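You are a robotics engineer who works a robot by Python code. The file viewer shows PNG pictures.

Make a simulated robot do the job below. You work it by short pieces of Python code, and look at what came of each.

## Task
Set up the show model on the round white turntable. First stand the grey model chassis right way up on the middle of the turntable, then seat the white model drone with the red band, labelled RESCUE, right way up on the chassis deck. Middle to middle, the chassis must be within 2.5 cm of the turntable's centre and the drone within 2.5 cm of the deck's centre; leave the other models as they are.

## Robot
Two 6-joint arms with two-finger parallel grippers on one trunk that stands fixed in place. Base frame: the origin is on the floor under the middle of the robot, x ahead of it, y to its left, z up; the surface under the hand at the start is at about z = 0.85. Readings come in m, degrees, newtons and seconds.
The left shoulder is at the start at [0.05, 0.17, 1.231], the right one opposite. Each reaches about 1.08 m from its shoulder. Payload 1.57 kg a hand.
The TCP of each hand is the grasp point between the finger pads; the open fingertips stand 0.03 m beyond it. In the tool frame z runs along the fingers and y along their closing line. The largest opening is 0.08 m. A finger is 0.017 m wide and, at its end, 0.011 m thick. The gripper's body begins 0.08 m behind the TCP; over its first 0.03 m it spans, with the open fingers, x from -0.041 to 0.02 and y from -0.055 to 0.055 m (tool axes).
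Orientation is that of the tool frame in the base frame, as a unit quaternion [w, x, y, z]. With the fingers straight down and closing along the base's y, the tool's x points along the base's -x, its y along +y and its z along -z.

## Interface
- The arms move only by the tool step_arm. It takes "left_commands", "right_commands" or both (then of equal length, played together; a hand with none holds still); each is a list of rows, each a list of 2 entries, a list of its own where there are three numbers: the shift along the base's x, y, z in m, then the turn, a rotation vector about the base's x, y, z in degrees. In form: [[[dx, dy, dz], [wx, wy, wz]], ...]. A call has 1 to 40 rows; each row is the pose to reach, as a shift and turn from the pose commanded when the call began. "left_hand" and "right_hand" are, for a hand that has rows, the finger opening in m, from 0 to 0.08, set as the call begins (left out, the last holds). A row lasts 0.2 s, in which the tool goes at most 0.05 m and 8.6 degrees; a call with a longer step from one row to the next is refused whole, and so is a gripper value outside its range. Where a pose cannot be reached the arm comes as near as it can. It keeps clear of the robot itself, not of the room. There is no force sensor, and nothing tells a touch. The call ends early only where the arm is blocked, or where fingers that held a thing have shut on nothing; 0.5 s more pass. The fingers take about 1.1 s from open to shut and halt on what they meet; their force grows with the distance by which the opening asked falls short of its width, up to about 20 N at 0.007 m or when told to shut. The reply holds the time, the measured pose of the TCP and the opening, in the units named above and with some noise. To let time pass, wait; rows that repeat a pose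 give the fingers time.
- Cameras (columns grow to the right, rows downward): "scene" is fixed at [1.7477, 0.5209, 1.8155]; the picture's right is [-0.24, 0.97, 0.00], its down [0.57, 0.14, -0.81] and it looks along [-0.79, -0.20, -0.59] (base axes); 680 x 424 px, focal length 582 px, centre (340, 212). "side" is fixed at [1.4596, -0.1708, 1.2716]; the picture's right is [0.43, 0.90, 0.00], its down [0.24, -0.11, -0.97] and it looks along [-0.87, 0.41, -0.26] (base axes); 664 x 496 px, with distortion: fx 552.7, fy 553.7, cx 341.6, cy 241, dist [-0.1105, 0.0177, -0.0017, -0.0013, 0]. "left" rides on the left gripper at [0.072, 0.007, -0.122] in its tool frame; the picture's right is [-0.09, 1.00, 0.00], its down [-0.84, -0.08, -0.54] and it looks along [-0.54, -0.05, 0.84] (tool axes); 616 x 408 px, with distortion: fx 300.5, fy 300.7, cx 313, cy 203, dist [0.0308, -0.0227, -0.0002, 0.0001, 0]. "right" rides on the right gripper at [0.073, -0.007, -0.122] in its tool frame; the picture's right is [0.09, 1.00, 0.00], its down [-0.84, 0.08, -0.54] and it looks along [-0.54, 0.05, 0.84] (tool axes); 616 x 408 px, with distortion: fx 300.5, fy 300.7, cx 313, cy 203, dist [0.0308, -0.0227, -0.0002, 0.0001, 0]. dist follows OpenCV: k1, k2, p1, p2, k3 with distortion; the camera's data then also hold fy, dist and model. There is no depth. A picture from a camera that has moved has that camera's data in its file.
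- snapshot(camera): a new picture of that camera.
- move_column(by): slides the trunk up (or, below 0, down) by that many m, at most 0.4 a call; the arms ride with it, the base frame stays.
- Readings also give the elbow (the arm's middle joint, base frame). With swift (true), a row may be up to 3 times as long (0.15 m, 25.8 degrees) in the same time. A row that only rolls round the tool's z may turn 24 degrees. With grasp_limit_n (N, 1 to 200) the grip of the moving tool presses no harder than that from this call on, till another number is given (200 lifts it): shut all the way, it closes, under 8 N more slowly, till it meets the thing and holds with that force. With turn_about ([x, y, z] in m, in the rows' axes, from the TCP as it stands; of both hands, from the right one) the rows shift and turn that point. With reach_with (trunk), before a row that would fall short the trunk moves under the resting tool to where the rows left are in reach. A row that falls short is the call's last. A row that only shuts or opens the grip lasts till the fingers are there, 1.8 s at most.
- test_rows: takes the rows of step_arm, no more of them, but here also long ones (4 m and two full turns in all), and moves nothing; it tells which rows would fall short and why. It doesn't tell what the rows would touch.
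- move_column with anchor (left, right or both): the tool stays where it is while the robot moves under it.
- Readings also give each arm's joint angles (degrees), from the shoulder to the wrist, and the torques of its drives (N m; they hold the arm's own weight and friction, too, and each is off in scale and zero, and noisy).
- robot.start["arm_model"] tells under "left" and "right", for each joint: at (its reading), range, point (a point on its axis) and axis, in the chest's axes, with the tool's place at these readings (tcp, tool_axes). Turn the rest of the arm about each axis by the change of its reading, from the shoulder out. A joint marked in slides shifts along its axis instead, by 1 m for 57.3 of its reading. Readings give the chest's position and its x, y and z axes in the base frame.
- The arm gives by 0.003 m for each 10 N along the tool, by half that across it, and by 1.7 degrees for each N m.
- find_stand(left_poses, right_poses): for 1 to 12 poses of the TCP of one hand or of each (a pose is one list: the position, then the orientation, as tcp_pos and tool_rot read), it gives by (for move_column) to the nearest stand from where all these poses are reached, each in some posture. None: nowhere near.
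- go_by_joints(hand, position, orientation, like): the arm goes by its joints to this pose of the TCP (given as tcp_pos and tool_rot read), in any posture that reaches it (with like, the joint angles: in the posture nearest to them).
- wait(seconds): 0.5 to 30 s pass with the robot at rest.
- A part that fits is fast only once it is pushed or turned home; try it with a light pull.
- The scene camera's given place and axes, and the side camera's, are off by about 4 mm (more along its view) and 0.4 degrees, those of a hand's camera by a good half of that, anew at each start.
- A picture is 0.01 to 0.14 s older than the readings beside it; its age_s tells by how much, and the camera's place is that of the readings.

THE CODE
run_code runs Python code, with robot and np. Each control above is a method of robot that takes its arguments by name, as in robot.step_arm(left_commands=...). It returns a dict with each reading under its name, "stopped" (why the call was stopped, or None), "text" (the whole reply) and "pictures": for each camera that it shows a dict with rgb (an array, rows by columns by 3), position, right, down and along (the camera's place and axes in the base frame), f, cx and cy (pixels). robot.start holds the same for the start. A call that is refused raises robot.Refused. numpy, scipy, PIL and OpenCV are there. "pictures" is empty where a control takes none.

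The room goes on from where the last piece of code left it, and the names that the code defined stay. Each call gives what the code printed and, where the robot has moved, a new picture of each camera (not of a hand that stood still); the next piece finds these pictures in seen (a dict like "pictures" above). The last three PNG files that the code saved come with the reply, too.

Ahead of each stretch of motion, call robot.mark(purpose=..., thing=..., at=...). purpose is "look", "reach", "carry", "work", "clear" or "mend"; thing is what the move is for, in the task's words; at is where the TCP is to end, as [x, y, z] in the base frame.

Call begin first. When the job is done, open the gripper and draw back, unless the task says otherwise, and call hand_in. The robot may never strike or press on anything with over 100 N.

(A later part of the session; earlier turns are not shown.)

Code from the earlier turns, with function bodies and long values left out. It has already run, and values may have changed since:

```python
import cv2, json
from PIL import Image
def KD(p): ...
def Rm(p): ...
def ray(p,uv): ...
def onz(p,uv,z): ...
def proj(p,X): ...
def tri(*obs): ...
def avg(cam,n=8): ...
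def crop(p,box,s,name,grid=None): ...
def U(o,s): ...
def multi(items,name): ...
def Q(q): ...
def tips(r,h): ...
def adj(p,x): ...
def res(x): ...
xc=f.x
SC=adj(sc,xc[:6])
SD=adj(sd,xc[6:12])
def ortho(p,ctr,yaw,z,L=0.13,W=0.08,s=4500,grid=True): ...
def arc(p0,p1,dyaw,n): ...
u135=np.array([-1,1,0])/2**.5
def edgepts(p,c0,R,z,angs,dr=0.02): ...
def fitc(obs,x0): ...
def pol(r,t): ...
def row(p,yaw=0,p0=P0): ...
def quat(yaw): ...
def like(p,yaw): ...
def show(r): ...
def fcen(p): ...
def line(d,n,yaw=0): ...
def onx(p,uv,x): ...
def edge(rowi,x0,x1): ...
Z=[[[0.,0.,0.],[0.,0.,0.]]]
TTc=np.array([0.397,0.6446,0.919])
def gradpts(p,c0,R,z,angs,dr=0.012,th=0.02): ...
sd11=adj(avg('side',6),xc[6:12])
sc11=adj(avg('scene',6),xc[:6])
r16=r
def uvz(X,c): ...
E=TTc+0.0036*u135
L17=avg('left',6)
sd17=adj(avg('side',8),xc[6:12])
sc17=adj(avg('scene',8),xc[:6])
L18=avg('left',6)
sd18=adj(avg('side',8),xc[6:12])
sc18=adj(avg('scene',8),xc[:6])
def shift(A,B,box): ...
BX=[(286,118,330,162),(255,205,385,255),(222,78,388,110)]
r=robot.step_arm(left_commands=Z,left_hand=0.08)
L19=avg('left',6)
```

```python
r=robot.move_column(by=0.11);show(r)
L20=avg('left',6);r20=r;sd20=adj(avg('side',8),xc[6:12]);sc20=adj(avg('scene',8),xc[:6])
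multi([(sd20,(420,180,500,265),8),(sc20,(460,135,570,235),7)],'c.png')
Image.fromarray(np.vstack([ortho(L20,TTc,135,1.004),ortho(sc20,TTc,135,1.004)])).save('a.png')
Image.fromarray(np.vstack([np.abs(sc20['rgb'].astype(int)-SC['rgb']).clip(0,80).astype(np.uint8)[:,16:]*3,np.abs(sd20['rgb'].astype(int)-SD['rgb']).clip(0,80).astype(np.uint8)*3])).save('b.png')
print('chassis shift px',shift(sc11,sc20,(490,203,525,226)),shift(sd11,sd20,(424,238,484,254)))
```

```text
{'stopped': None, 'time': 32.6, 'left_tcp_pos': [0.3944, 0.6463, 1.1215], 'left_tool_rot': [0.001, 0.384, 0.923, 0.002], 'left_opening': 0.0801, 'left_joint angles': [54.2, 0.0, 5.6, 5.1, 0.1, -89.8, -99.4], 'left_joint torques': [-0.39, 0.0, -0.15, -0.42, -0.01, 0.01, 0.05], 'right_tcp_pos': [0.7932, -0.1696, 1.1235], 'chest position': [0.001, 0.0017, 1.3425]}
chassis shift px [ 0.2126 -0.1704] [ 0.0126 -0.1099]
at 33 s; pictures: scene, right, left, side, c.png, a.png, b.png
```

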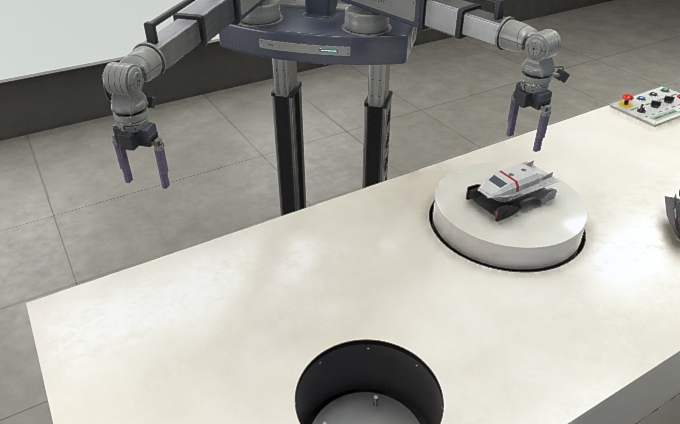

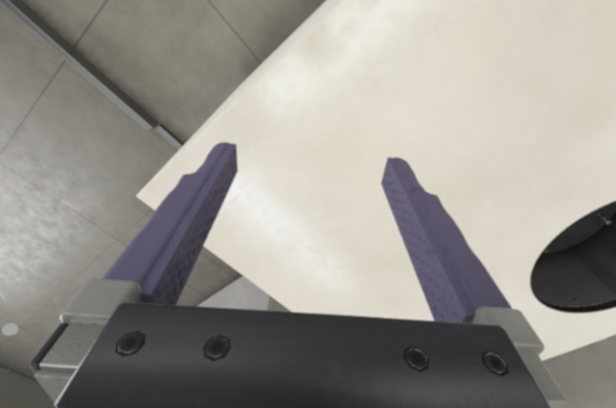

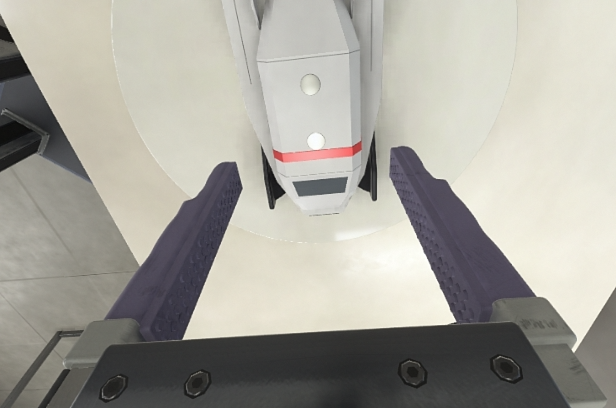

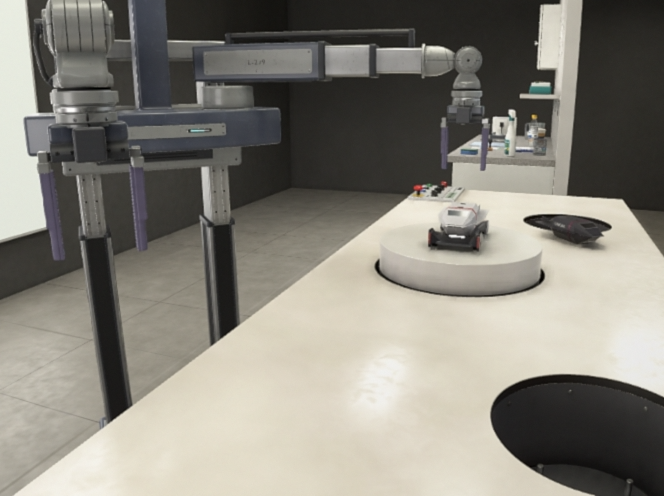

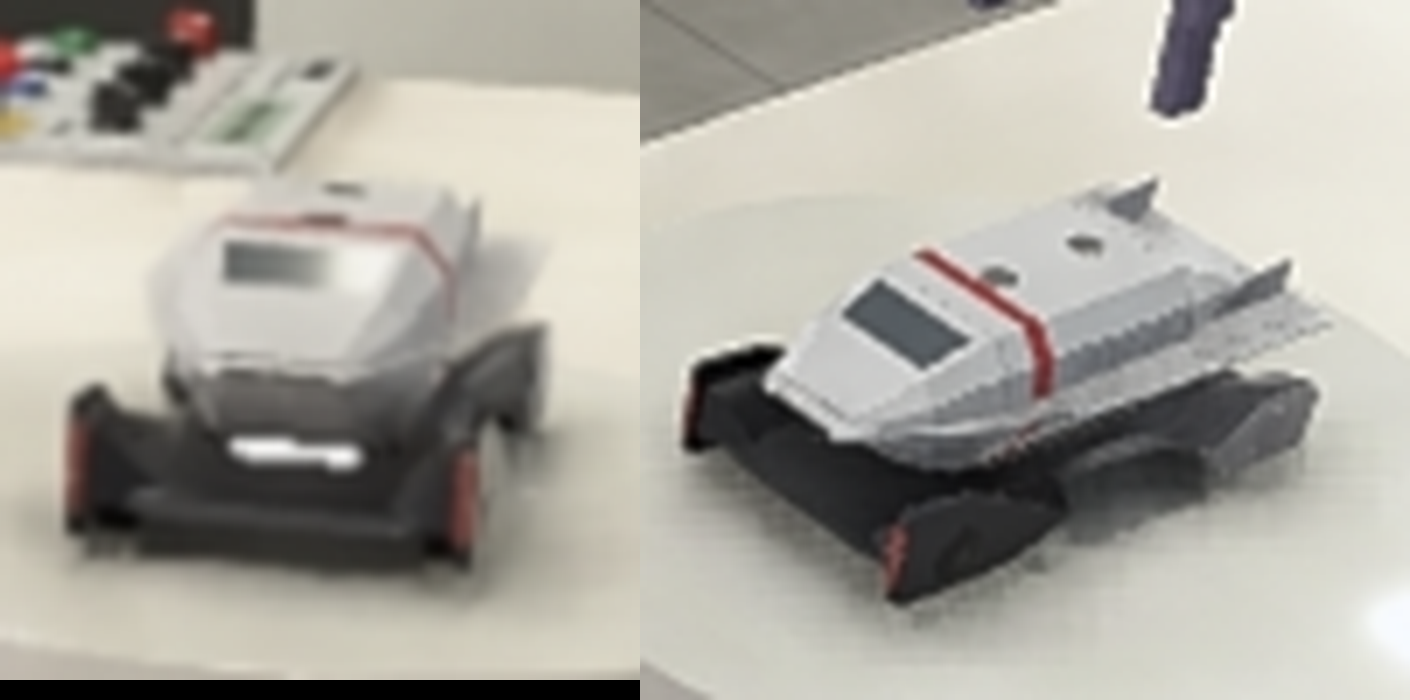

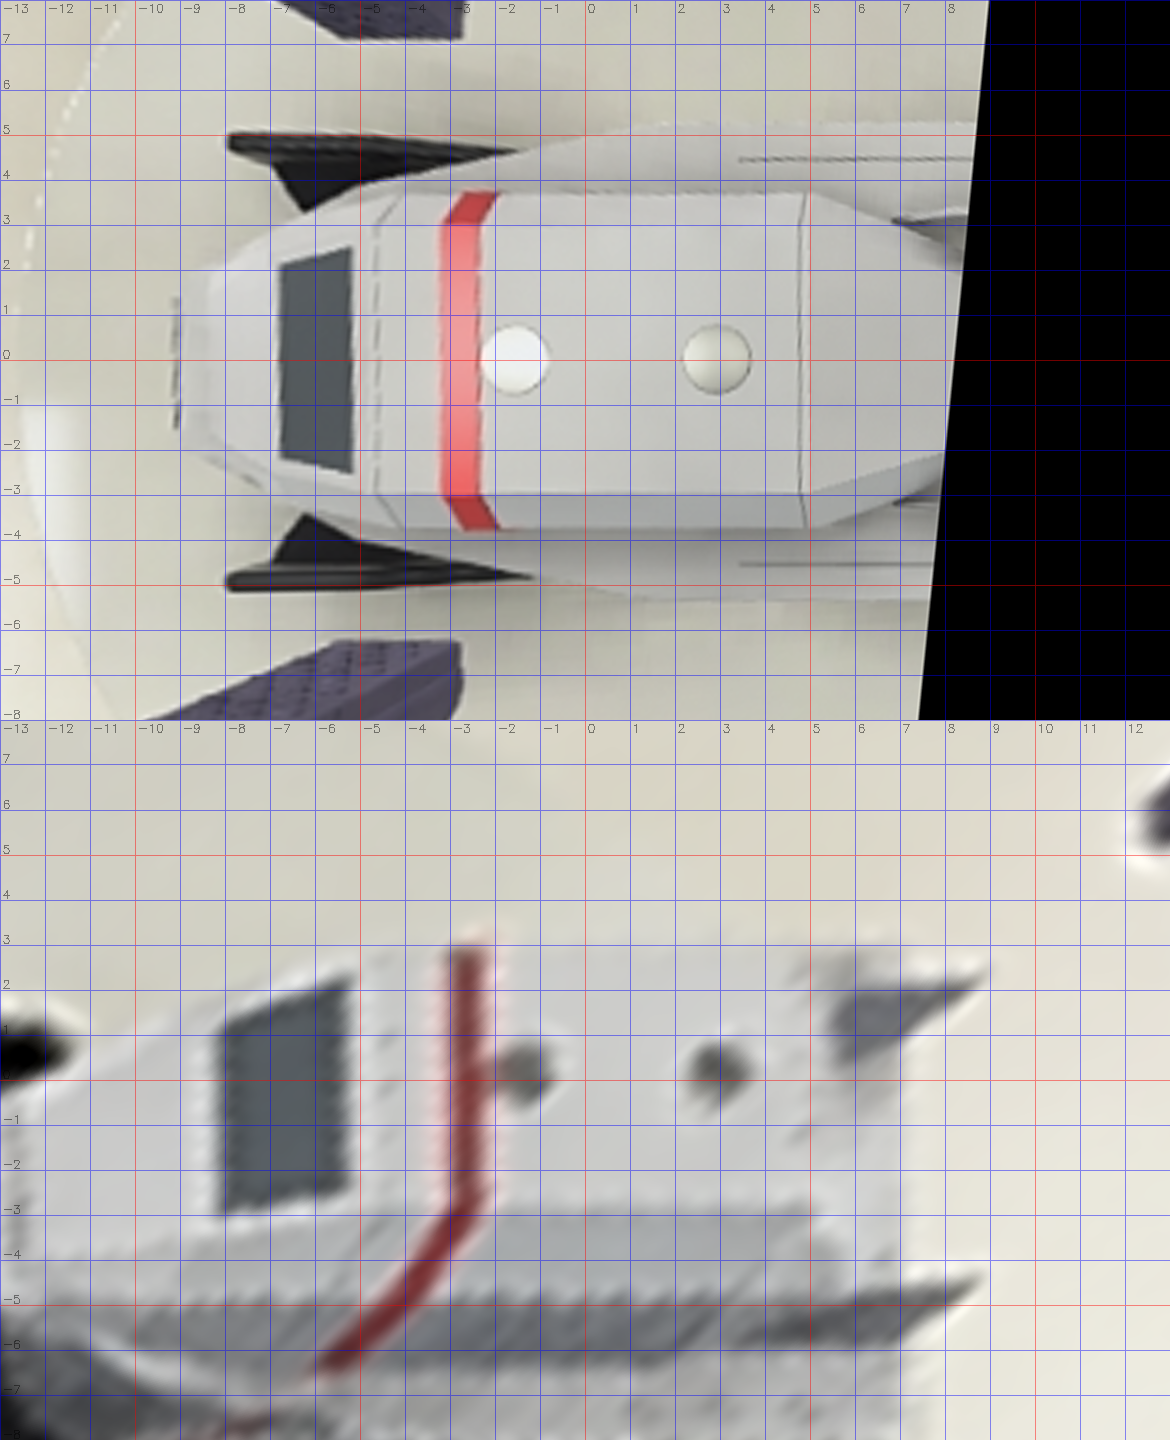

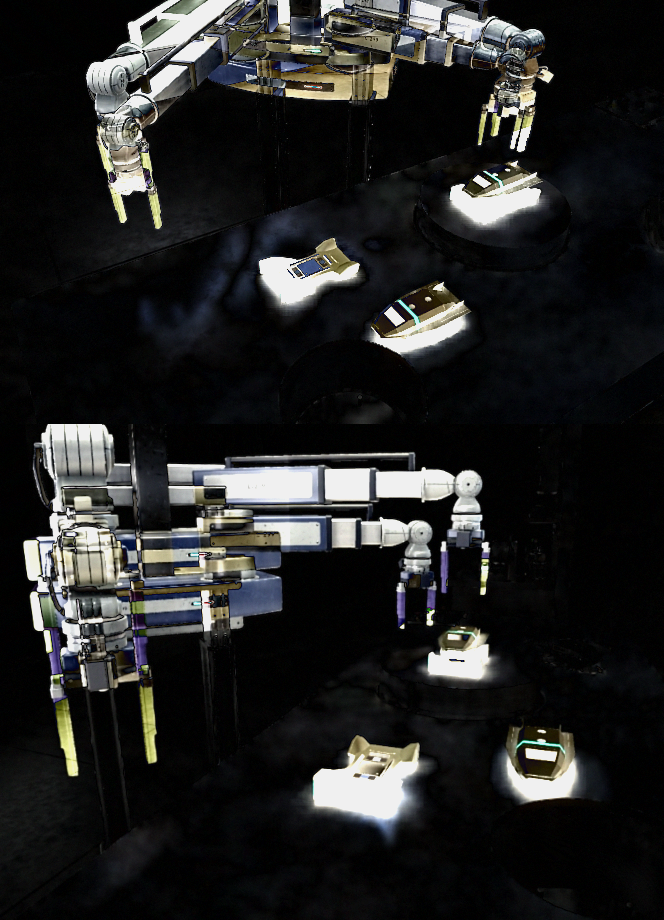

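Request:
hand_in()

```text
Handed in.
```

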